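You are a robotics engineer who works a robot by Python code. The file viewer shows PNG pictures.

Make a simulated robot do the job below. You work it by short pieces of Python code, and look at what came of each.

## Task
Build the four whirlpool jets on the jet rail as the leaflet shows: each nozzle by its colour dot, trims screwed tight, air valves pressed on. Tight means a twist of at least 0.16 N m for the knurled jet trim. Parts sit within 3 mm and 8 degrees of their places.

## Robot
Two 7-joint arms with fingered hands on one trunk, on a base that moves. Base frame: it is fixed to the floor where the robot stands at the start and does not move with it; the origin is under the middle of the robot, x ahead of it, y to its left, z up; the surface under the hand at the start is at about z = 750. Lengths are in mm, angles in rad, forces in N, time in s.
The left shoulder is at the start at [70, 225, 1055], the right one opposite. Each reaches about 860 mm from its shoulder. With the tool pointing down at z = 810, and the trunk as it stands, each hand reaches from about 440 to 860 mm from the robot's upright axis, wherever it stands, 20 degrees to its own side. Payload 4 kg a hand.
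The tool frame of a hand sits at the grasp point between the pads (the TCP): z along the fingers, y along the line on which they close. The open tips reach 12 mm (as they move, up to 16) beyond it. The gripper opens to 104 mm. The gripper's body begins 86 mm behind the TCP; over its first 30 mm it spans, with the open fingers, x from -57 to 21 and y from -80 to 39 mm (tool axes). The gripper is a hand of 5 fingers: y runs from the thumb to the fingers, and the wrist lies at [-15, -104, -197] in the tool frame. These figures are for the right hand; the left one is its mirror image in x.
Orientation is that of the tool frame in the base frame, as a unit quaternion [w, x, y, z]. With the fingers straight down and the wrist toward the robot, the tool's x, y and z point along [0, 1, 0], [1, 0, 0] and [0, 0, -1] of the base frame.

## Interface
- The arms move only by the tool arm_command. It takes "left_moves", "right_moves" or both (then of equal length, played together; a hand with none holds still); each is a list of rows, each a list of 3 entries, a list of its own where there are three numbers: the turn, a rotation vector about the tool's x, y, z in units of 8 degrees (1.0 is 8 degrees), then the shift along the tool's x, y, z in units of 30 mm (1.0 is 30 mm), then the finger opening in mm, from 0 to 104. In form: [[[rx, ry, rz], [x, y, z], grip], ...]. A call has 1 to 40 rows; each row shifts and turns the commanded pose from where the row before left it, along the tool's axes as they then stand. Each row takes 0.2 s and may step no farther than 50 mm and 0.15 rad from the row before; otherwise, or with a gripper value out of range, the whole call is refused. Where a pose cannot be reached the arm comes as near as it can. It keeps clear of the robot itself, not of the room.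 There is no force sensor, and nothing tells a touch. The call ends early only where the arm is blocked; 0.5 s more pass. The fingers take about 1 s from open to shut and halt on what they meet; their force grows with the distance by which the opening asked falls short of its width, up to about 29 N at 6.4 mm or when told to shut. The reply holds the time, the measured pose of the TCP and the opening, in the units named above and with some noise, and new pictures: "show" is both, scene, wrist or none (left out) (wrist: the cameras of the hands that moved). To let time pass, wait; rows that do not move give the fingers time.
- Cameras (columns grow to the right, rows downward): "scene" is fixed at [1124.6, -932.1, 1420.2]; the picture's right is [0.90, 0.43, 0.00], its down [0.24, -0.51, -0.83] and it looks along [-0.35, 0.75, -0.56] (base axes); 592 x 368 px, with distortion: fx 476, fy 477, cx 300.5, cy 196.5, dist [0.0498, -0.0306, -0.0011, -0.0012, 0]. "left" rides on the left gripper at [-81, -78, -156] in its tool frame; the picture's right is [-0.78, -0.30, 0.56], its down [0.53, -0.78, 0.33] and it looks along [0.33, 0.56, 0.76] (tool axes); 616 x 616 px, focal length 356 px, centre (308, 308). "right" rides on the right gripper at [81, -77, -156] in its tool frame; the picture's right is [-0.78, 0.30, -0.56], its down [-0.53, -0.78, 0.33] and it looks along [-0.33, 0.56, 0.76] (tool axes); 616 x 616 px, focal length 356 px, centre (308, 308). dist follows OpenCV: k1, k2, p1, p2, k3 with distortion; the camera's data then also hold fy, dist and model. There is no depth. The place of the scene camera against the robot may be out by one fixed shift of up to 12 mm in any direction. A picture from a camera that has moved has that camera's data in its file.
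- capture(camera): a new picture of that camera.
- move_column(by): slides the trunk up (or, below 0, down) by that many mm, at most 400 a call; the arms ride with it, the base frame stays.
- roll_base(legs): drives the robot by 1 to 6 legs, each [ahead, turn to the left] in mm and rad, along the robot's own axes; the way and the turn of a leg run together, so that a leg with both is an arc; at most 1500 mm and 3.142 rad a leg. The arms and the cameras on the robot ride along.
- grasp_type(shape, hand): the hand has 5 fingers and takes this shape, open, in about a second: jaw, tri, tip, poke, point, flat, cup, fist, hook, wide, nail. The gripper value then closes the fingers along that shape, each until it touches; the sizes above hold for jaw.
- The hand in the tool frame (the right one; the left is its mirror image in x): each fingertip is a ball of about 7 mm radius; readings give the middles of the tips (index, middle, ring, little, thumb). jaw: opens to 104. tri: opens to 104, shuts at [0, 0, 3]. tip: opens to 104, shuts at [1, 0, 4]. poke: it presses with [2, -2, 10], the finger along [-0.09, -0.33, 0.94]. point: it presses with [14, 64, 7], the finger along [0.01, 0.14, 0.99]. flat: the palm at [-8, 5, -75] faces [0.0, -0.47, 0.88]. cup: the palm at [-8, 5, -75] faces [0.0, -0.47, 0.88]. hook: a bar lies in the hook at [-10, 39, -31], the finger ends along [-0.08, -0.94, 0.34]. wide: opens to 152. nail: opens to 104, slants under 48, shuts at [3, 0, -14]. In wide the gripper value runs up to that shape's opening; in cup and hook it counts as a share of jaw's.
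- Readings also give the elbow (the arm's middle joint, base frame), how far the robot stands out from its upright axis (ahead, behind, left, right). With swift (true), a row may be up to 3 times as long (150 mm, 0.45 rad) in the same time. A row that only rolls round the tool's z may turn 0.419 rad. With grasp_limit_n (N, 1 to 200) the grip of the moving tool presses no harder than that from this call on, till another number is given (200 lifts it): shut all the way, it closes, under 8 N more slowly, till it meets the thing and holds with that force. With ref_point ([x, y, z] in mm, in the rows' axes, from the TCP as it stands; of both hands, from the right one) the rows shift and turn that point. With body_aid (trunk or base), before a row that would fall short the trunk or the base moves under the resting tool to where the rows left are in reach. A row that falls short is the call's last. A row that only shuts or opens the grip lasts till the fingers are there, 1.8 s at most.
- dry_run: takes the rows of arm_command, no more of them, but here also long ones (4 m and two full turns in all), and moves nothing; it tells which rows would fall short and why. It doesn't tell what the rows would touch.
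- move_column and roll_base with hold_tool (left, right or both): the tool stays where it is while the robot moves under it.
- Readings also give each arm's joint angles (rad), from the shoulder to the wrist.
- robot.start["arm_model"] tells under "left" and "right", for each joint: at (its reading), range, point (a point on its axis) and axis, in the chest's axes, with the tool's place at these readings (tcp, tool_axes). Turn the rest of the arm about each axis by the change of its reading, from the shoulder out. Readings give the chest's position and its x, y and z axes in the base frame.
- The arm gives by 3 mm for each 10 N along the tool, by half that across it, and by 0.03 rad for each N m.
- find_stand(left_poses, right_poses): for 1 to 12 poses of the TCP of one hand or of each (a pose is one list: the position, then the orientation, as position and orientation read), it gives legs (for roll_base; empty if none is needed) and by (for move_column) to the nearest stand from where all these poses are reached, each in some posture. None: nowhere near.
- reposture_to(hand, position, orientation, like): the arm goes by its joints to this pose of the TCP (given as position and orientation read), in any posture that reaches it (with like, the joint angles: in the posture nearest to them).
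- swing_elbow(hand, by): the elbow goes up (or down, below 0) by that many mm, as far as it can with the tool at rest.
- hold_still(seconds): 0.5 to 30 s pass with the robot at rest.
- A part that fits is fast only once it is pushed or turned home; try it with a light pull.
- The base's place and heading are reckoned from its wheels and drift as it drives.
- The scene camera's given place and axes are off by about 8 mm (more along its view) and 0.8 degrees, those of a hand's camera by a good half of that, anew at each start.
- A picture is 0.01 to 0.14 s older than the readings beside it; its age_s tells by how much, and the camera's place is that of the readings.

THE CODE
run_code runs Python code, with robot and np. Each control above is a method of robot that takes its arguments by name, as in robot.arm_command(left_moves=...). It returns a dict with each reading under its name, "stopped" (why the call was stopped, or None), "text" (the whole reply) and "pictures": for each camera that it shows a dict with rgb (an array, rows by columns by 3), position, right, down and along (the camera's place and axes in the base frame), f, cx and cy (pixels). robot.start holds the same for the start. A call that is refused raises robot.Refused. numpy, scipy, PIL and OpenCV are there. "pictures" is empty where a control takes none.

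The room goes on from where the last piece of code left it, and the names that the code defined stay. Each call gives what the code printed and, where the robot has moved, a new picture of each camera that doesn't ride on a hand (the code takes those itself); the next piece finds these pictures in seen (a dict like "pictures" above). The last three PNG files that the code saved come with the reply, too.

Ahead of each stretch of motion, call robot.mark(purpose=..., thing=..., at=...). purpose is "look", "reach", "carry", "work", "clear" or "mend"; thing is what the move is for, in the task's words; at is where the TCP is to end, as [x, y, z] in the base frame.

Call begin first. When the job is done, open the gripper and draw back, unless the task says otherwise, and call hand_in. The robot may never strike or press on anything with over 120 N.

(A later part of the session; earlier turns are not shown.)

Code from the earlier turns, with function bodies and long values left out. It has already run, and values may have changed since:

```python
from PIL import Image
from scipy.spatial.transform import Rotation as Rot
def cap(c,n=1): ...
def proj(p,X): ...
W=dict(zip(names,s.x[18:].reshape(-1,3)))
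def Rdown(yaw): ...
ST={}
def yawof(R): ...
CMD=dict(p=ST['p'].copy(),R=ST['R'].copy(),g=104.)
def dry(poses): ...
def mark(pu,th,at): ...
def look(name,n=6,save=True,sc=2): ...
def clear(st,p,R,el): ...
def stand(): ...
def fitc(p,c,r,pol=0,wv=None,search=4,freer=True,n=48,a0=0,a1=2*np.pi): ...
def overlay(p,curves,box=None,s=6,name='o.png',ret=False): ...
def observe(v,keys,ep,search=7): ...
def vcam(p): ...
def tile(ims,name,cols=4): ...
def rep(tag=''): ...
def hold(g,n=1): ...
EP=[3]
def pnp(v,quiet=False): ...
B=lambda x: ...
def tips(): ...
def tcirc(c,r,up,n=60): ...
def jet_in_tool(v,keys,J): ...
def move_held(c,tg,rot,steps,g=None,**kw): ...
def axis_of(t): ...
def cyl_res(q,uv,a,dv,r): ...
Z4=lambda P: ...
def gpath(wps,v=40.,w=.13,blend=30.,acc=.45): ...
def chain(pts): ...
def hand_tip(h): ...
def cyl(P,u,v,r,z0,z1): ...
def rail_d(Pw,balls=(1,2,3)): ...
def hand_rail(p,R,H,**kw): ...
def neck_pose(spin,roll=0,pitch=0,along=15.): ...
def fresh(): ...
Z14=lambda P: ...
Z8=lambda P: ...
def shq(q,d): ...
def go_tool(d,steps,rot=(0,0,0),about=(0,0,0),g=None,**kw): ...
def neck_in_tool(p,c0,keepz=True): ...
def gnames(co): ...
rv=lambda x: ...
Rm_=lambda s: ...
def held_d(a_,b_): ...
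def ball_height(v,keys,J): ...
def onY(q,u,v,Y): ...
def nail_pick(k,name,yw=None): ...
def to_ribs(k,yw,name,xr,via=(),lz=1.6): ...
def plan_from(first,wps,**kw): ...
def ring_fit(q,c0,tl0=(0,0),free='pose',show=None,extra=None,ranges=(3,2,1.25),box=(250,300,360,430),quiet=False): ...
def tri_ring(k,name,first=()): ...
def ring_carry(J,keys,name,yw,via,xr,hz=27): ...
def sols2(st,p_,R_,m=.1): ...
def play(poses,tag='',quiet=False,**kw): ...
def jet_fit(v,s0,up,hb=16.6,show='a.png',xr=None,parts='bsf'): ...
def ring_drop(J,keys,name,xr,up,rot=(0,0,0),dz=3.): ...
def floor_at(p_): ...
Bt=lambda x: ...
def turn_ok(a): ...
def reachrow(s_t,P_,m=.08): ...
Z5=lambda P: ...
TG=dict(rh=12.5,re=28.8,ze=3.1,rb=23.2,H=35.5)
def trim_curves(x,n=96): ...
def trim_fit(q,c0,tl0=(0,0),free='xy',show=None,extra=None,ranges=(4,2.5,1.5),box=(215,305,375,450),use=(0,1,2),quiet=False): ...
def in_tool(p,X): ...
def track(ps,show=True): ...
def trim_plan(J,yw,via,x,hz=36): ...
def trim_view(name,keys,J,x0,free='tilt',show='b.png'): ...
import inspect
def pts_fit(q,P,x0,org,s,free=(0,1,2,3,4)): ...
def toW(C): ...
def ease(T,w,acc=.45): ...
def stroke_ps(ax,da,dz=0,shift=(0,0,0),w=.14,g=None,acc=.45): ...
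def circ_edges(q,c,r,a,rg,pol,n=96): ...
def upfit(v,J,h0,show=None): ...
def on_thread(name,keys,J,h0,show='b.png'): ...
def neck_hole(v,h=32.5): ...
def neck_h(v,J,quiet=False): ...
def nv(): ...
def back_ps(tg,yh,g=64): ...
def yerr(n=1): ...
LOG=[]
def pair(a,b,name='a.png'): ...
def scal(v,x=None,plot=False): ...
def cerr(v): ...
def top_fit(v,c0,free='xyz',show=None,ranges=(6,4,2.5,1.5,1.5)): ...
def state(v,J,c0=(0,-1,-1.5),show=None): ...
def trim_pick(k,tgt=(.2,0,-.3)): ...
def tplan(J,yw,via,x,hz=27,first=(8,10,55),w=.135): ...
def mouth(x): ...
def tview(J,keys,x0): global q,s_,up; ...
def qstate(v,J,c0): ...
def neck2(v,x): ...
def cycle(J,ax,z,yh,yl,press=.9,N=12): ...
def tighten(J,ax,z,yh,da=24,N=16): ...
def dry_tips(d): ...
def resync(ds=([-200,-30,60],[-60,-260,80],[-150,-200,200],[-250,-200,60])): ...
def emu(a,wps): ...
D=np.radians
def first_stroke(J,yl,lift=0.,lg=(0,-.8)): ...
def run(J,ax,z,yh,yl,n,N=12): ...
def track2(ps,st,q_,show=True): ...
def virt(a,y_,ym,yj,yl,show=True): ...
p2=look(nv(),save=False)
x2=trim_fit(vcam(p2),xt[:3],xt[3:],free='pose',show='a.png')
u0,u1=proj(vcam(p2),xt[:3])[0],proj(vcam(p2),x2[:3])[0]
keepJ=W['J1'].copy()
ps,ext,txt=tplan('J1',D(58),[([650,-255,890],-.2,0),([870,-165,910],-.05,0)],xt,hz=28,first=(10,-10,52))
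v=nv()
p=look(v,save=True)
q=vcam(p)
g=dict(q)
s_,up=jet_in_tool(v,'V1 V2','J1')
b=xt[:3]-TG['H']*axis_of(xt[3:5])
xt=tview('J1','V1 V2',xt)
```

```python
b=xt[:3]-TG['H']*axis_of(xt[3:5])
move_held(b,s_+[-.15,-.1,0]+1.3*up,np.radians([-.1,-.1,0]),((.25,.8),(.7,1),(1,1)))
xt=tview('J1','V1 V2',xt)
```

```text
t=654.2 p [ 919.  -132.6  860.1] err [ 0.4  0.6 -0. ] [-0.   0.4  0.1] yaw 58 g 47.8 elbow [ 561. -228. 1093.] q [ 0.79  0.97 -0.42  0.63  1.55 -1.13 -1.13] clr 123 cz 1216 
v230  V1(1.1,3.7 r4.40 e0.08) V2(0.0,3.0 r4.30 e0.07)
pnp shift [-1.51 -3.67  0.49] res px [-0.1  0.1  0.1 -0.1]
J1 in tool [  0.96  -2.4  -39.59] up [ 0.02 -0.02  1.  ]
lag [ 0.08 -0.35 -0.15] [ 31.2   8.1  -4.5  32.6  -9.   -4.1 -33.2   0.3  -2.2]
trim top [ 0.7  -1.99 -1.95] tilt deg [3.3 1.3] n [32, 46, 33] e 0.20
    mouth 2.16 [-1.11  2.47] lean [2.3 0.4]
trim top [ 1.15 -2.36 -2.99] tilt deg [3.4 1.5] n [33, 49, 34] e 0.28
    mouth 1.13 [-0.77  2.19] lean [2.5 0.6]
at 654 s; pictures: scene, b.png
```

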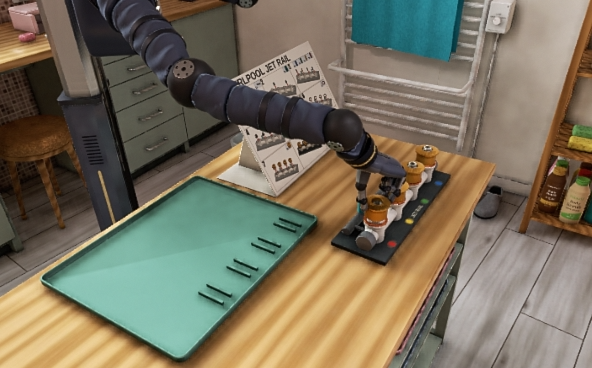

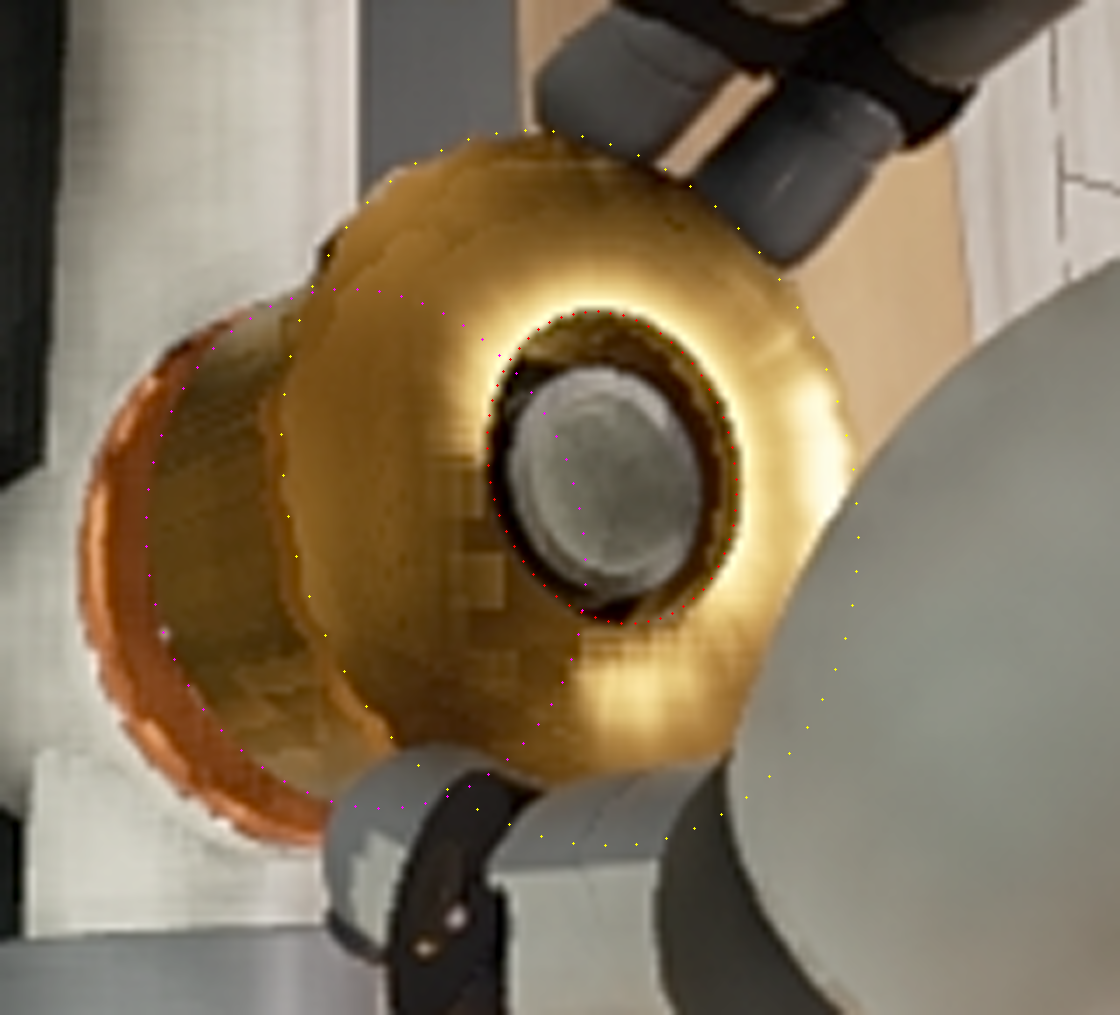

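```python
x=trim_fit(q,[.9,-2.15,-2.45],xt[3:],free='tilt',ranges=(2,1.5,1.25));mouth(x)
b=x[:3]-TG['H']*axis_of(x[3:5])
move_held(b,s_+[-.15,.35,0]+.9*up,np.radians([-2.0,-.4,0]),((.2,.45),(.6,.85),(1,1)))
xt=tview('J1','V1 V2',x)
```

```text
trim top [ 0.91 -2.17 -2.45] tilt deg [3.3 1.4] n [33, 49, 33] e 0.22
    mouth 1.66 [-0.94  2.32] lean [2.4 0.5]
 t=654.9 p [ 919.1 -133.3  859.8] err [-0.4 -0.2  0.5] [-0.   0.3  0.1] yaw 58 g 47.9 elbow [ 557. -237. 1089.] q [ 0.74  0.99 -0.41  0.7   1.55 -1.09 -1.11] clr 126 cz 1216 
v231  V1(1.2,4.0 r4.43 e0.07) V2(0.2,4.1 r4.29 e0.07)
pnp shift [-1.41 -3.62 -0.07] res px [-0.1  0.   0.1 -0. ]
J1 in tool [  0.32  -0.5  -39.02] up [ 0.02 -0.05  1.  ]
lag [-0.27 -0.32  0.64] [ 31.2   8.1  -4.5  32.6  -9.   -4.1 -33.2   0.3  -2.2]
trim top [ 0.45 -2.05 -1.46] tilt deg [3.2 1. ] n [36, 39, 36] e 0.22
    mouth 2.08 [-0.51  0.55] lean [ 0.1 -0.4]
trim top [ 0.88 -2.43 -2.45] tilt deg [3.4 1.1] n [36, 48, 36] e 0.26
    mouth 1.12 [-0.16  0.23] lean [ 0.3 -0.2]
at 655 s; pictures: scene, b.png
```

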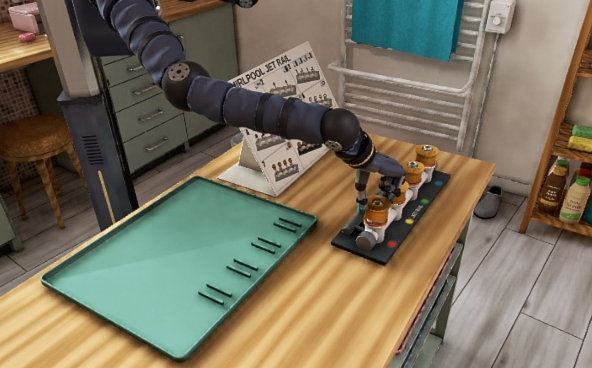

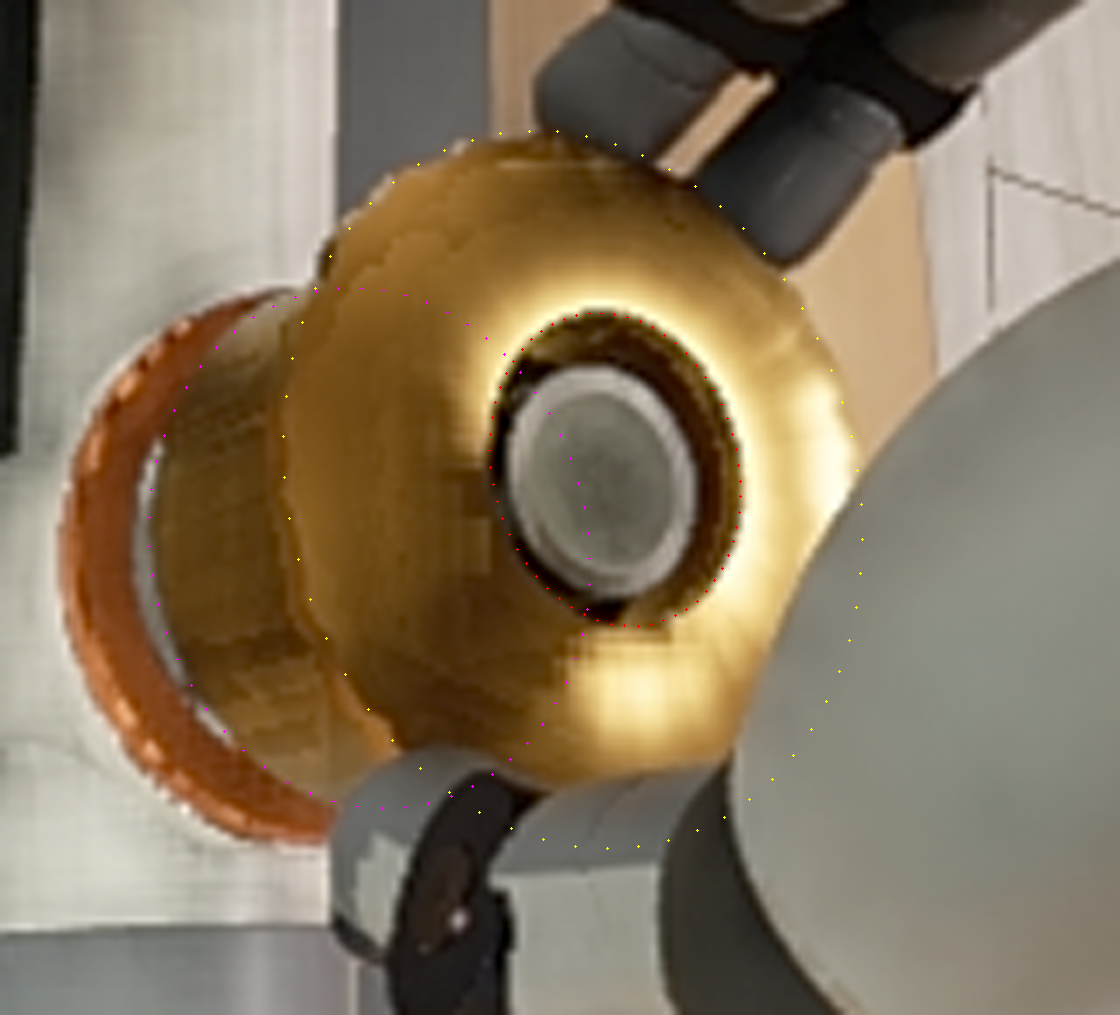

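```python
b=xt[:3]-TG['H']*axis_of(xt[3:5])
move_held(b,s_-1.7*up,np.radians([0,0,0]),((.3,1),(.75,1),(1,1)))
xt=tview('J1','V1 V2',xt)
```

```text
t=655.7 p [ 918.6 -132.4  857.7] err [-1.1  0.7  1.2] [-0.1  0.4  0.1] yaw 58 g 47.9 elbow [ 558. -234. 1089.] q [ 0.74  0.98 -0.41  0.69  1.55 -1.09 -1.12] clr 125 cz 1216 
v232  V1(0.6,4.2 r4.42 e0.09) V2(-0.5,4.1 r4.29 e0.04)
pnp shift [-0.97 -3.78  0.  ] res px [-0.1  0.   0.1 -0. ]
J1 in tool [  0.57  -0.67 -36.79] up [ 0.02 -0.05  1.  ]
lag [-1.07 -0.23  1.15] [ 31.2   8.1  -4.5  32.6  -9.   -4.1 -33.2   0.3  -2.2]
trim top [ 0.47 -1.84 -1.4 ] tilt deg [4.2 1.8] n [36, 46, 32] e 0.23
    mouth -0.09 [-1.22  1.41] lean [1.2 0.6]
trim top [ 0.94 -2.24 -2.45] tilt deg [4.3 2.1] n [36, 50, 32] e 0.25
    mouth -1.11 [-0.88  1.06] lean [1.4 0.8]
at 656 s; pictures: scene, b.png
```

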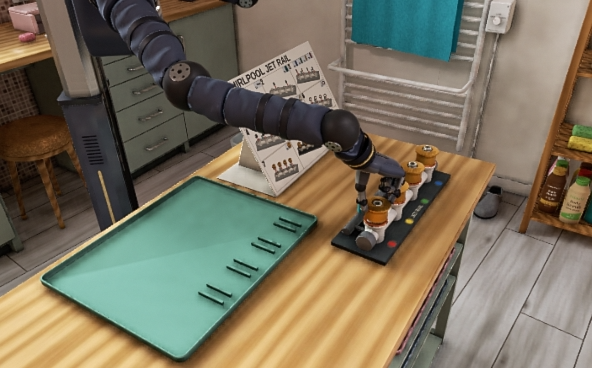

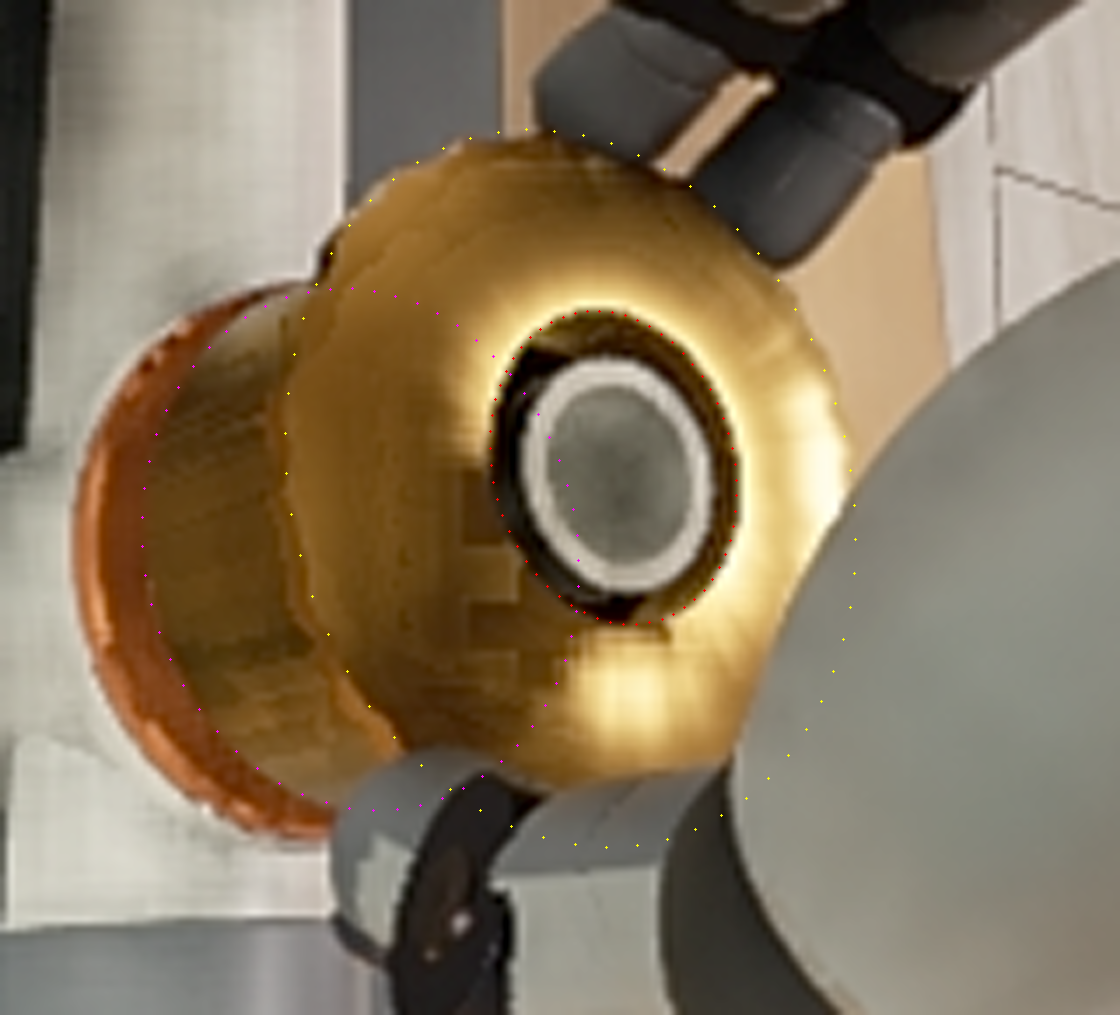

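```python
src=inspect.getsource(first_stroke).replace('k[1]<34.3','k[1]<35');exec(src)
ax1=first_stroke('J1',-80,-1.2,(-.4,-.4));pn,Rn=resync();print(ax1)
```

```text
[ 1.64 -2.86 -3.59] by size 33.29 by axis 34.01 [-0.04 -0.04 -0.  ]
[ 921.59 -133.53  853.94] [ 920.73 -137.91  820.95]
 t=659.9 p [ 922.5 -133.4  856.3] err [-1.2 -1.7  1.8] [ 0.3  0.1 -0.1] yaw -80 g 48.3 elbow [ 599.  -76. 1111.] q [ 1.14  0.56 -0.56  0.28  0.07 -1.52  1.66] clr 74 cz 1216 
h 32.5 neck -0.01 top [ 1.8 -3.4 -4.4] phase 4.6 yerr 0.10 lag [-1.1 -0.2  1.2] axis in cmd [ 923.8 -133.4]
h 32.4 neck 0.39 top [ 2.4 -4.  -3.6] phase 3.1 yerr -0.16 lag [-1.5 -0.9  2.2] axis in cmd [ 920.  -134.8]
n 4 turn [ 0.16  0.12 -0.08] shift [-0.3 -0.2  0.4] res 0.25
[ 921.99 -133.13]
at 660 s; pictures: scene, a.png
```

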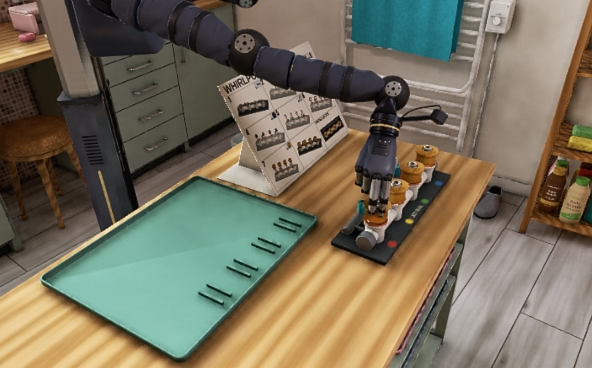

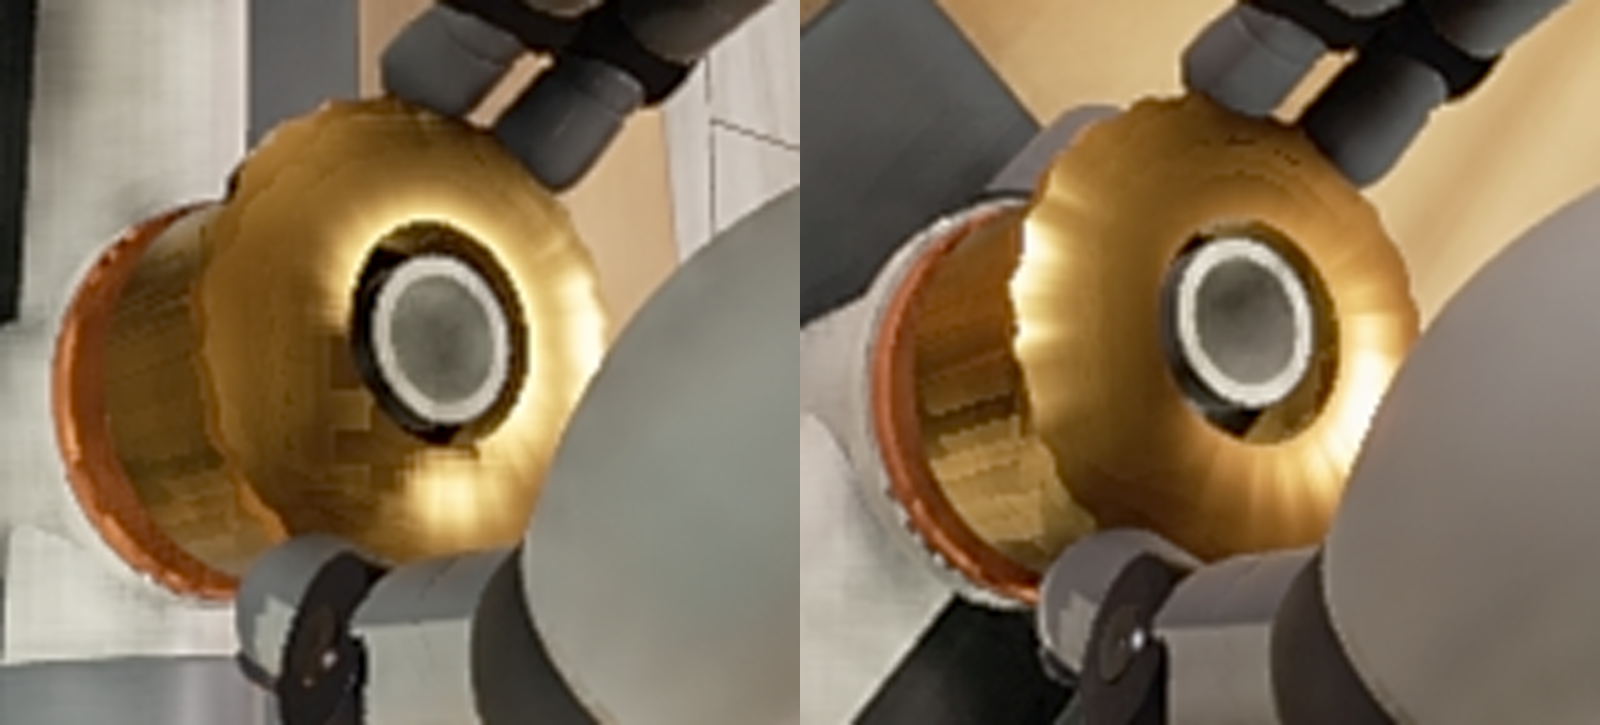

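```python
def resync(ds=([-100,-30,60],[-60,-160,40],[-150,-100,100],[-200,0,60],[-220,-150,30],[-100,-250,90])):
    T0,_=dry_tips([0,0,0]);A=[];Bm=[]
    for d in ds:
        T,ok=dry_tips(d)
        if ok: A.append(d);Bm.append((T-T0).mean(0))
    dR=Rot.align_vectors(np.array(Bm),np.array(A,float))[0];R=dR.as_matrix()@CMD['R']
    p=(T0-np.array(ST['r']['right_fingertips'])@R.T).mean(0)
    print('n',len(A),'turn',np.degrees(dR.as_rotvec()).round(2),'shift',(p-CMD['p']).round(1),'res',np.abs(dR.apply(A)-Bm).max().round(2));return p,R
zz=run('J1',np.array([921.9,-133.8]),855.0,59,-79,2);rep()
```

```text
v234 t=668 tot 276 z 855.0 | neck -0.77 -0.62 h 33.2 31.6 top [ 0.8  0.6 -2.2] [-0.2  0.1 -1.3] lag [ 0.4 -0.8  1.3] [-2.7 -1.4  0.6] yerr -0.02 -0.22 slip 0.2 thumb -0.6 q6 -1.60
v236 t=677 tot 414 z 854.2 | neck -1.63 -1.44 h 30.2 31.6 top [ 0.3  0.5 -1. ] [-0.3 -1.6 -1.2] lag [ 0.4 -1.8 -2. ] [-0.6 -1.3  1.2] yerr -0.07 -0.11 slip 2.0 thumb -1.0 q6 -1.59
 t=677.2 p [ 921.1 -136.   852.9] err [-0.8 -2.2  0.3] [-0.2 -0.5 -0.1] yaw -79 g 47.2 elbow [ 587. -118. 1083.] q [ 0.99  0.65 -0.54  0.58  0.15 -1.59  1.72] clr 63 cz 1217
at 677 s; pictures: scene, a.png
```

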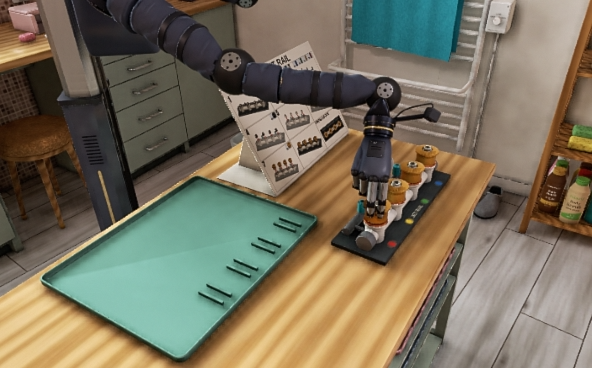

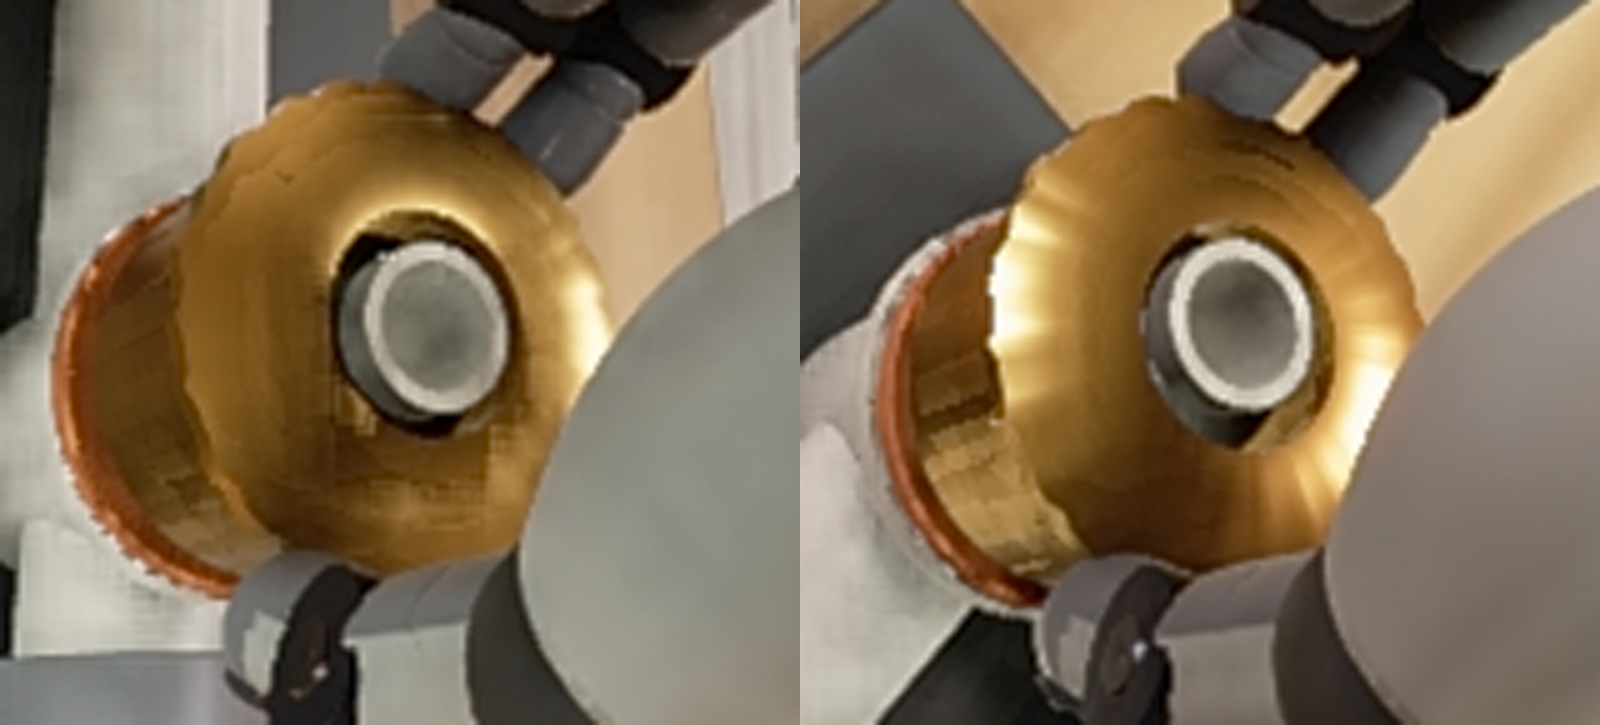

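```python
for i in range(4):
    zz=run('J1',np.array([921.9,-133.8]),zz,59,-79,1)
    c_=clear(stand(),ST['p'],ST['R'],np.array(ST['r']['right_elbow']));print('   clr %.0f'%c_)
    A,B=LOG[-1][3:5];sl=(B['ph']-A['ph']+7.5)%15-7.5
    if c_<45 or abs(sl-1.5)>3.5 or B['ye']-A['ye']>.6: break
```

```text
v238 t=686 tot 552 z 853.5 | neck -2.46 -2.30 h 30.9 30.4 top [-0.7  0.2 -0.2] [-0.3 -1.  -0.4] lag [ 0.4  0.3 -1.5] [-1.7 -0.8 -0. ] yerr -0.21 -0.05 slip 0.4 thumb -2.4 q6 -1.59
   clr 66
v240 t=694 tot 690 z 852.7 | neck -3.02 -3.09 h 30.6 31.1 top [-0.8 -0.  -1. ] [-1.5 -0.4 -0.4] lag [-0.1 -0.5 -0.1] [-1.2 -1.9  1.5] yerr 0.06 -0.22 slip -0.6 thumb 0.0 q6 -1.59
   clr 66
v242 t=704 tot 828 z 851.9 | neck -4.14 -4.03 h 28.1 28.3 top [-0.1  0.1 -1.8] [-0.8 -0.6 -1.5] lag [ 0.2 -0.2 -1.1] [-2.  -2.   0.4] yerr -0.06 -0.36 slip 1.2 thumb -1.8 q6 -1.59
   clr 68
v244 t=712 tot 966 z 851.2 | neck -4.78 -4.89 h 27.1 27.2 top [ 1.6 -0.2 -3.6] [ 0.1 -1.  -2.6] lag [-0.3 -1.2  0.4] [-0.5 -0.7  1.2] yerr -0.12 0.09 slip -0.4 thumb -1.2 q6 -1.59
   clr 69
at 712 s; pictures: scene, a.png
```

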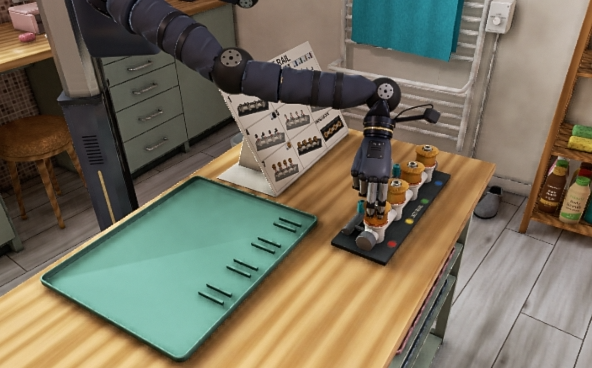

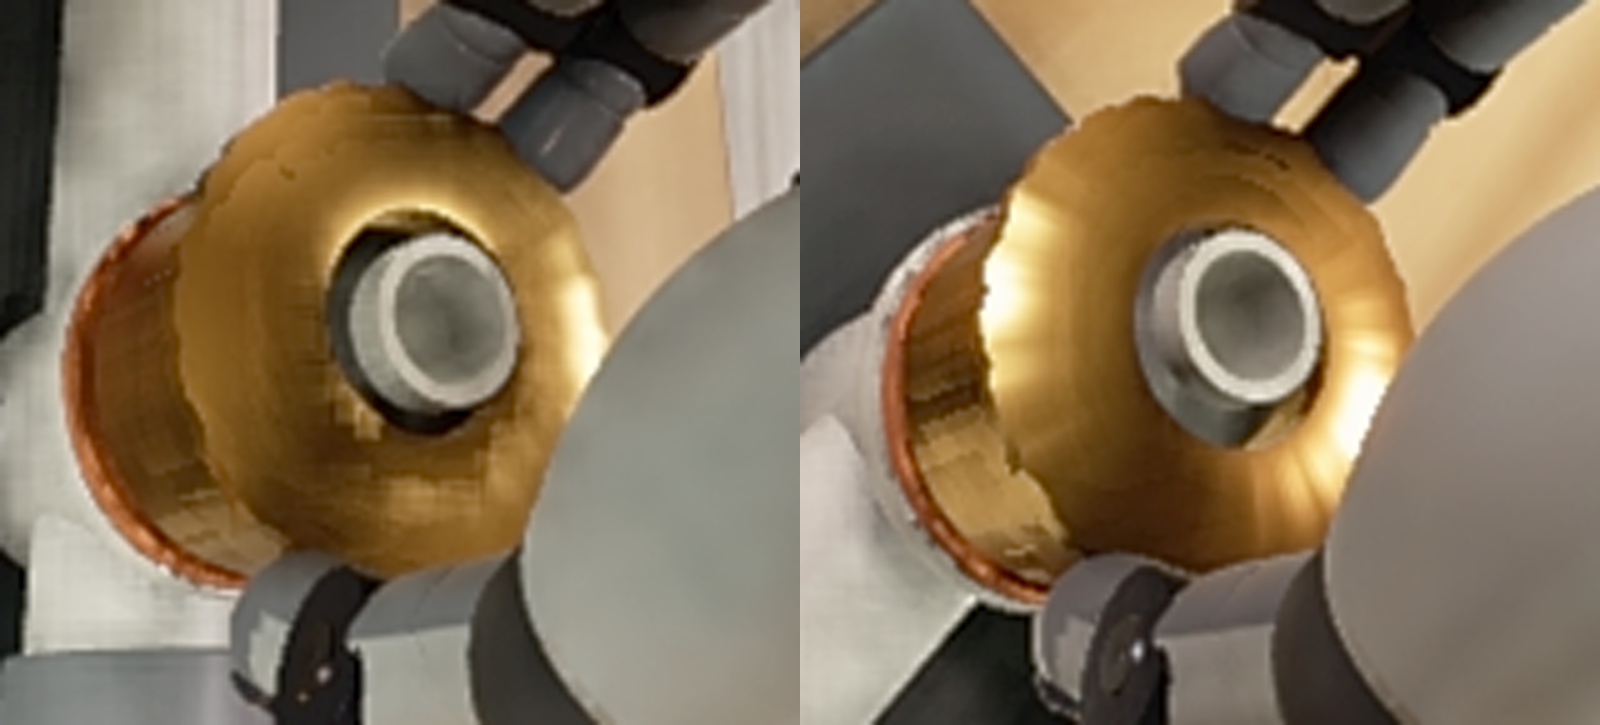

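```python
zz=run('J1',np.array([921.9,-133.8]),zz-.1,60,-81,1,N=16);print(cerr(LOG[-1][2]),tips()[[0,1,4]].ravel());rep()
```

```text
v246 t=721 tot 1107 z 850.3 | neck -5.55 -5.34 h 25.0 27.4 top [ 1.5 -0.5 -4.5] [ 0.4 -2.  -1.8] lag [ 0.2 -0.4  0.2] [ 0.6 -0.1  1.5] yerr -0.15 0.92 slip -4.0 thumb -3.7 q6 -1.56
changed
(array([-0.5 , -0.25,  0.86]), array([0.5, 0.1, 2.4]), array([-0.55, -0.27,  0.98])) [ 30.6   9.6  -4.2  30.5  -9.6  -3.  -33.6  -3.7  -3.3]
 t=720.7 p [ 922.5 -134.1  849.2] err [ 0.6 -0.3  0.6] [-0.6 -0.3  1. ] yaw -80 g 46.6 elbow [ 595. -114. 1095.] q [ 1.05  0.67 -0.75  0.52  0.32 -1.56  1.78] clr 71 cz 1218
at 721 s; pictures: scene, a.png
```

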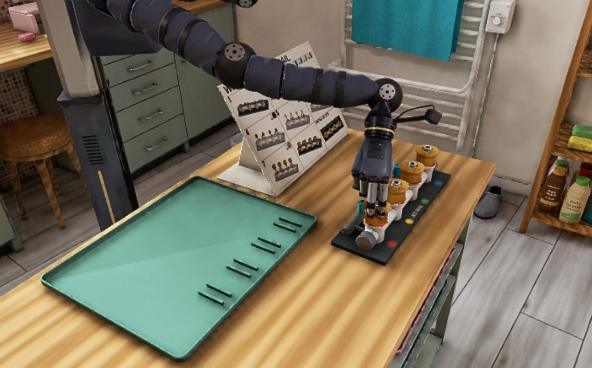

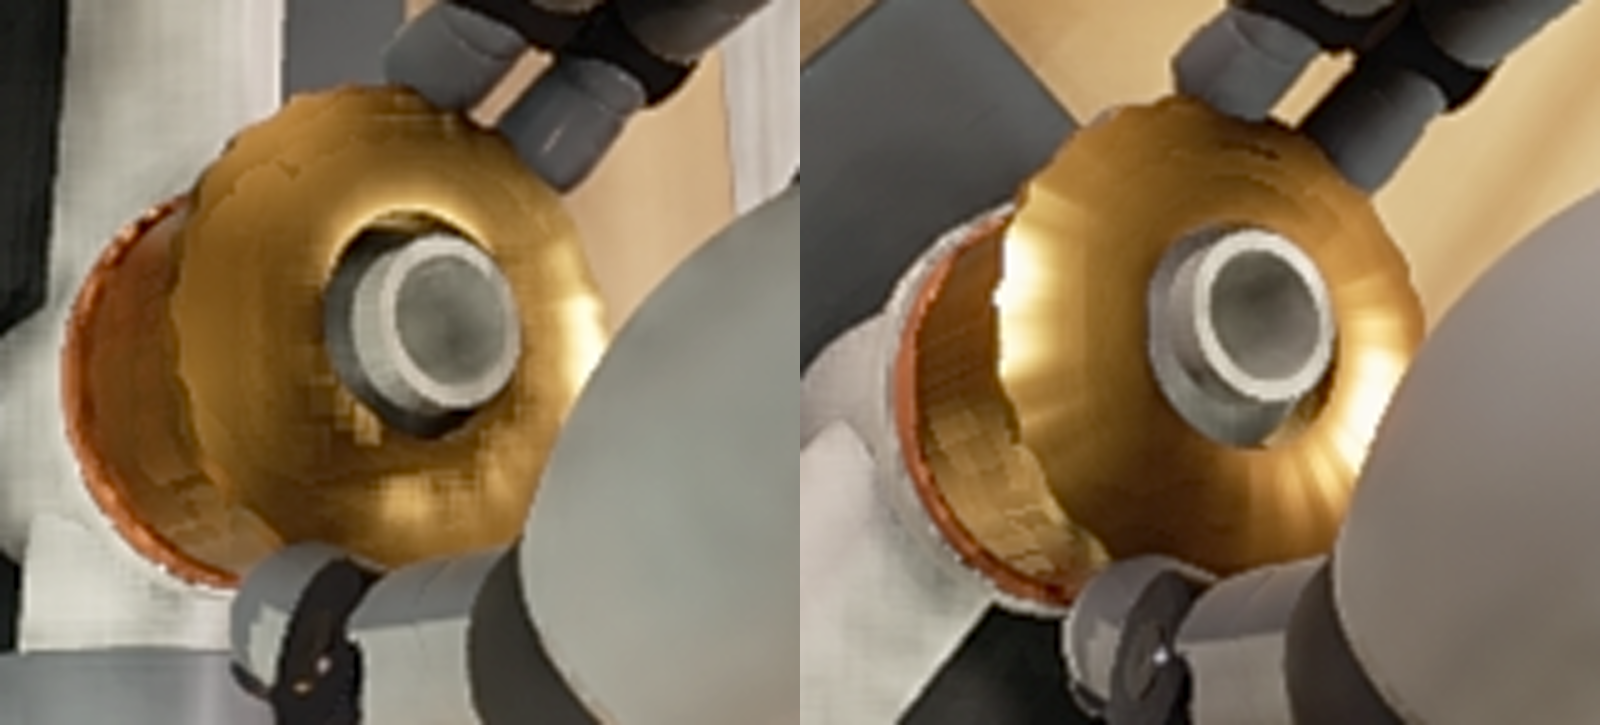

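```python
t=CMD['p'].copy();y0=yawof(CMD['R'])
ps=plan_from(hold(56)+hold(68),[(t+[-2,-2,45],y0+.15,72),([890,-165,945],-.3,90),([850,-185,975],D(45),104)],blend=25);txt=dry(ps);print(len(ps),txt[:200]);track(ps);assert txt.startswith('every')
mark('clear','knurled jet trim',ps[-1][0]);play(ps)
v=nv();p=look(v,n=10,save=True)
sc=cap('scene',12);Image.fromarray(sc['rgb'][120:290,310:480]).resize((1190,1190),Image.BICUBIC).save('s.png')
```

```text
20 every row is in reach
right fingertips at the last pose, as now bent (base frame): [[864.0, -157.0, 971.0], [878.0, -169.0, 971.0], [864.0, -205.0, 1041.0], [871.0, -215.0, 1046.0], [828.0, -212.0, 97
-1.5/73/0.43 -1.5/73/0.43 -1.6/79/0.40 -1.6/94/0.37 -1.6/106/0.38 -1.6/120/0.42 -1.5/134/0.47 -1.5/148/0.54 -1.4/162/0.62 -1.3/174/0.70 -1.2/186/0.80 -1.1/196/0.90 -1.0/204/0.99 -0.9/211/1.05 -0.8/217/1.06 -0.8/219/1.03 -0.8/221/1.02 -0.9/217/1.02 -1.0/215/1.05 -1.0/213/1.00 [-0.03  1.43  0.07  1.3   1.75 -1.   -0.55]
 t=725.9 p [ 849.6 -185.3  977. ] err [-0.4 -0.3  2. ] [-0.1 -0.2  0.3] yaw 45 g 100.5 elbow [ 492. -354. 1214.] q [ 0.5   1.57 -0.64  1.31  1.96 -0.87 -0.6 ] clr 222 cz 1218
at 726 s; pictures: scene, w.png, s.png
```

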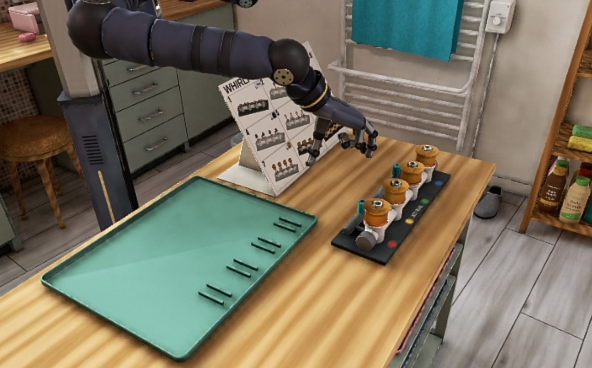

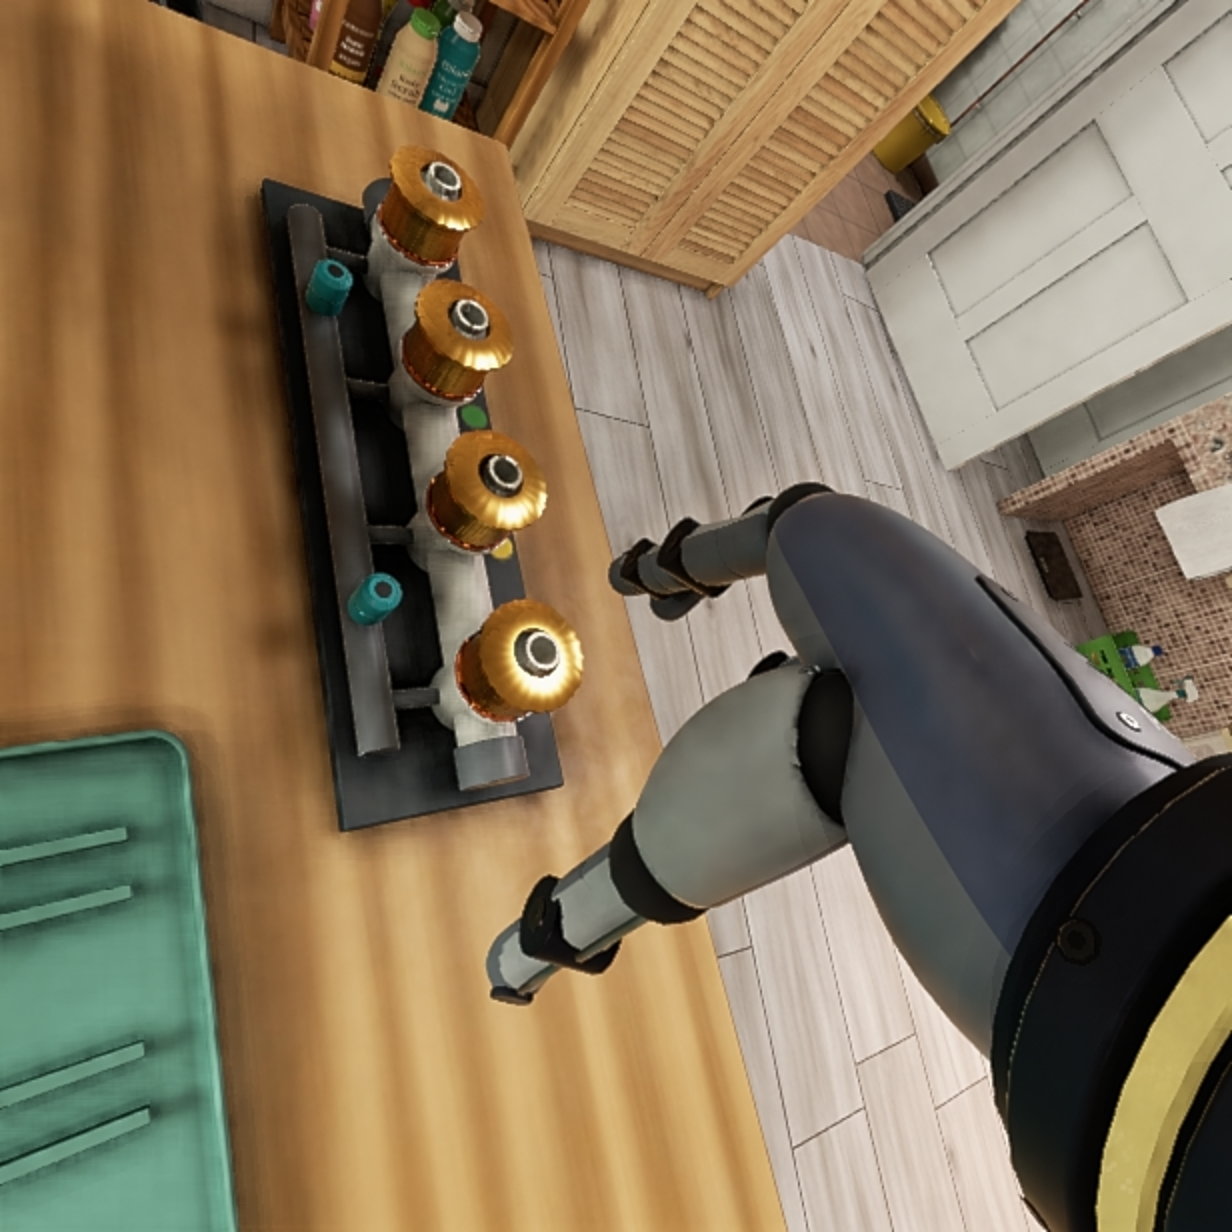

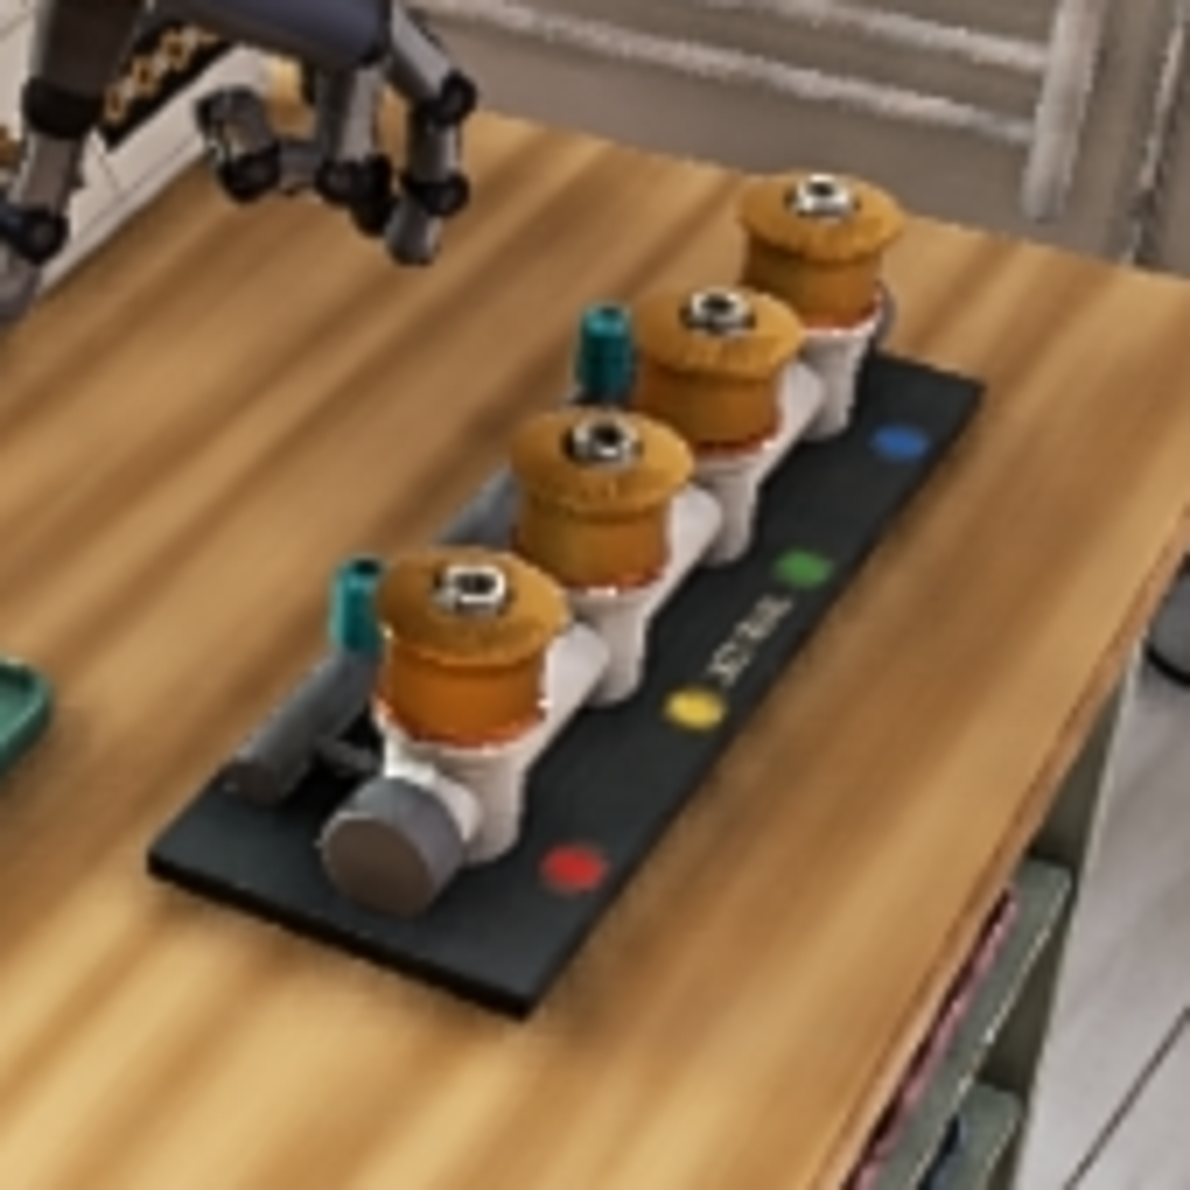

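```python
observe(v,'V1 V2',EP[0],search=6);qq=pnp(v);Z=np.array([0,0,1.]);ims=[]
for J in('J1','J2','J3','J4'):
    c,r,e=fitc(qq,W[J]+[0,0,32.9],7.25,pol=1,search=2);u=proj(qq,W[J]+[0,0,12])[0]
    print(J,'neck off axis',(c-W[J])[:2].round(2),'r %.2f'%r,'-> tilt about %.1f deg'%np.degrees(np.linalg.norm((c-W[J])[:2])/18))
    g=dict(qq);g['rgb']=np.clip(255*(qq['rgb']/255.)**.7,0,255).astype(np.uint8)
    ims.append(overlay(g,[tcirc(W[J]+[0,0,27.3-3.1],28.8,Z,48),tcirc(W[J]+[0,0,27.3],12.5,Z,24),tcirc(W[J]-[0,0,9],25.25,Z,48),tcirc(W[J]+[0,0,32.9],9.3,Z,20)],box=[int(u[0])-42,int(u[1])-42,int(u[0])+42,int(u[1])+42],s=8,ret=True))
tile(ims,'a.png',2)
s0=robot.start['pictures']['scene']['rgb'] if 'pictures' in robot.start else robot.start['scene']['rgb']
Image.fromarray(np.vstack([s0,sc['rgb']])).resize((1184,1472),Image.BICUBIC).save('s.png')
```

```text
v248  V1(0.7,2.9 r4.34 e0.08) V2(-0.3,3.2 r4.17 e0.10)
pnp shift [-0.81 -2.14 -0.27] res px [-0.1  0.   0.1  0. ]
J1 neck off axis [ 1.06 -0.45] r 7.03 -> tilt about 3.7 deg
J2 neck off axis [0.63 0.07] r 6.91 -> tilt about 2.0 deg
J3 neck off axis [-0.16  0.33] r 6.88 -> tilt about 1.2 deg
J4 neck off axis [0.29 0.5 ] r 6.78 -> tilt about 1.8 deg
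at 726 s; pictures: a.png, s.png
```

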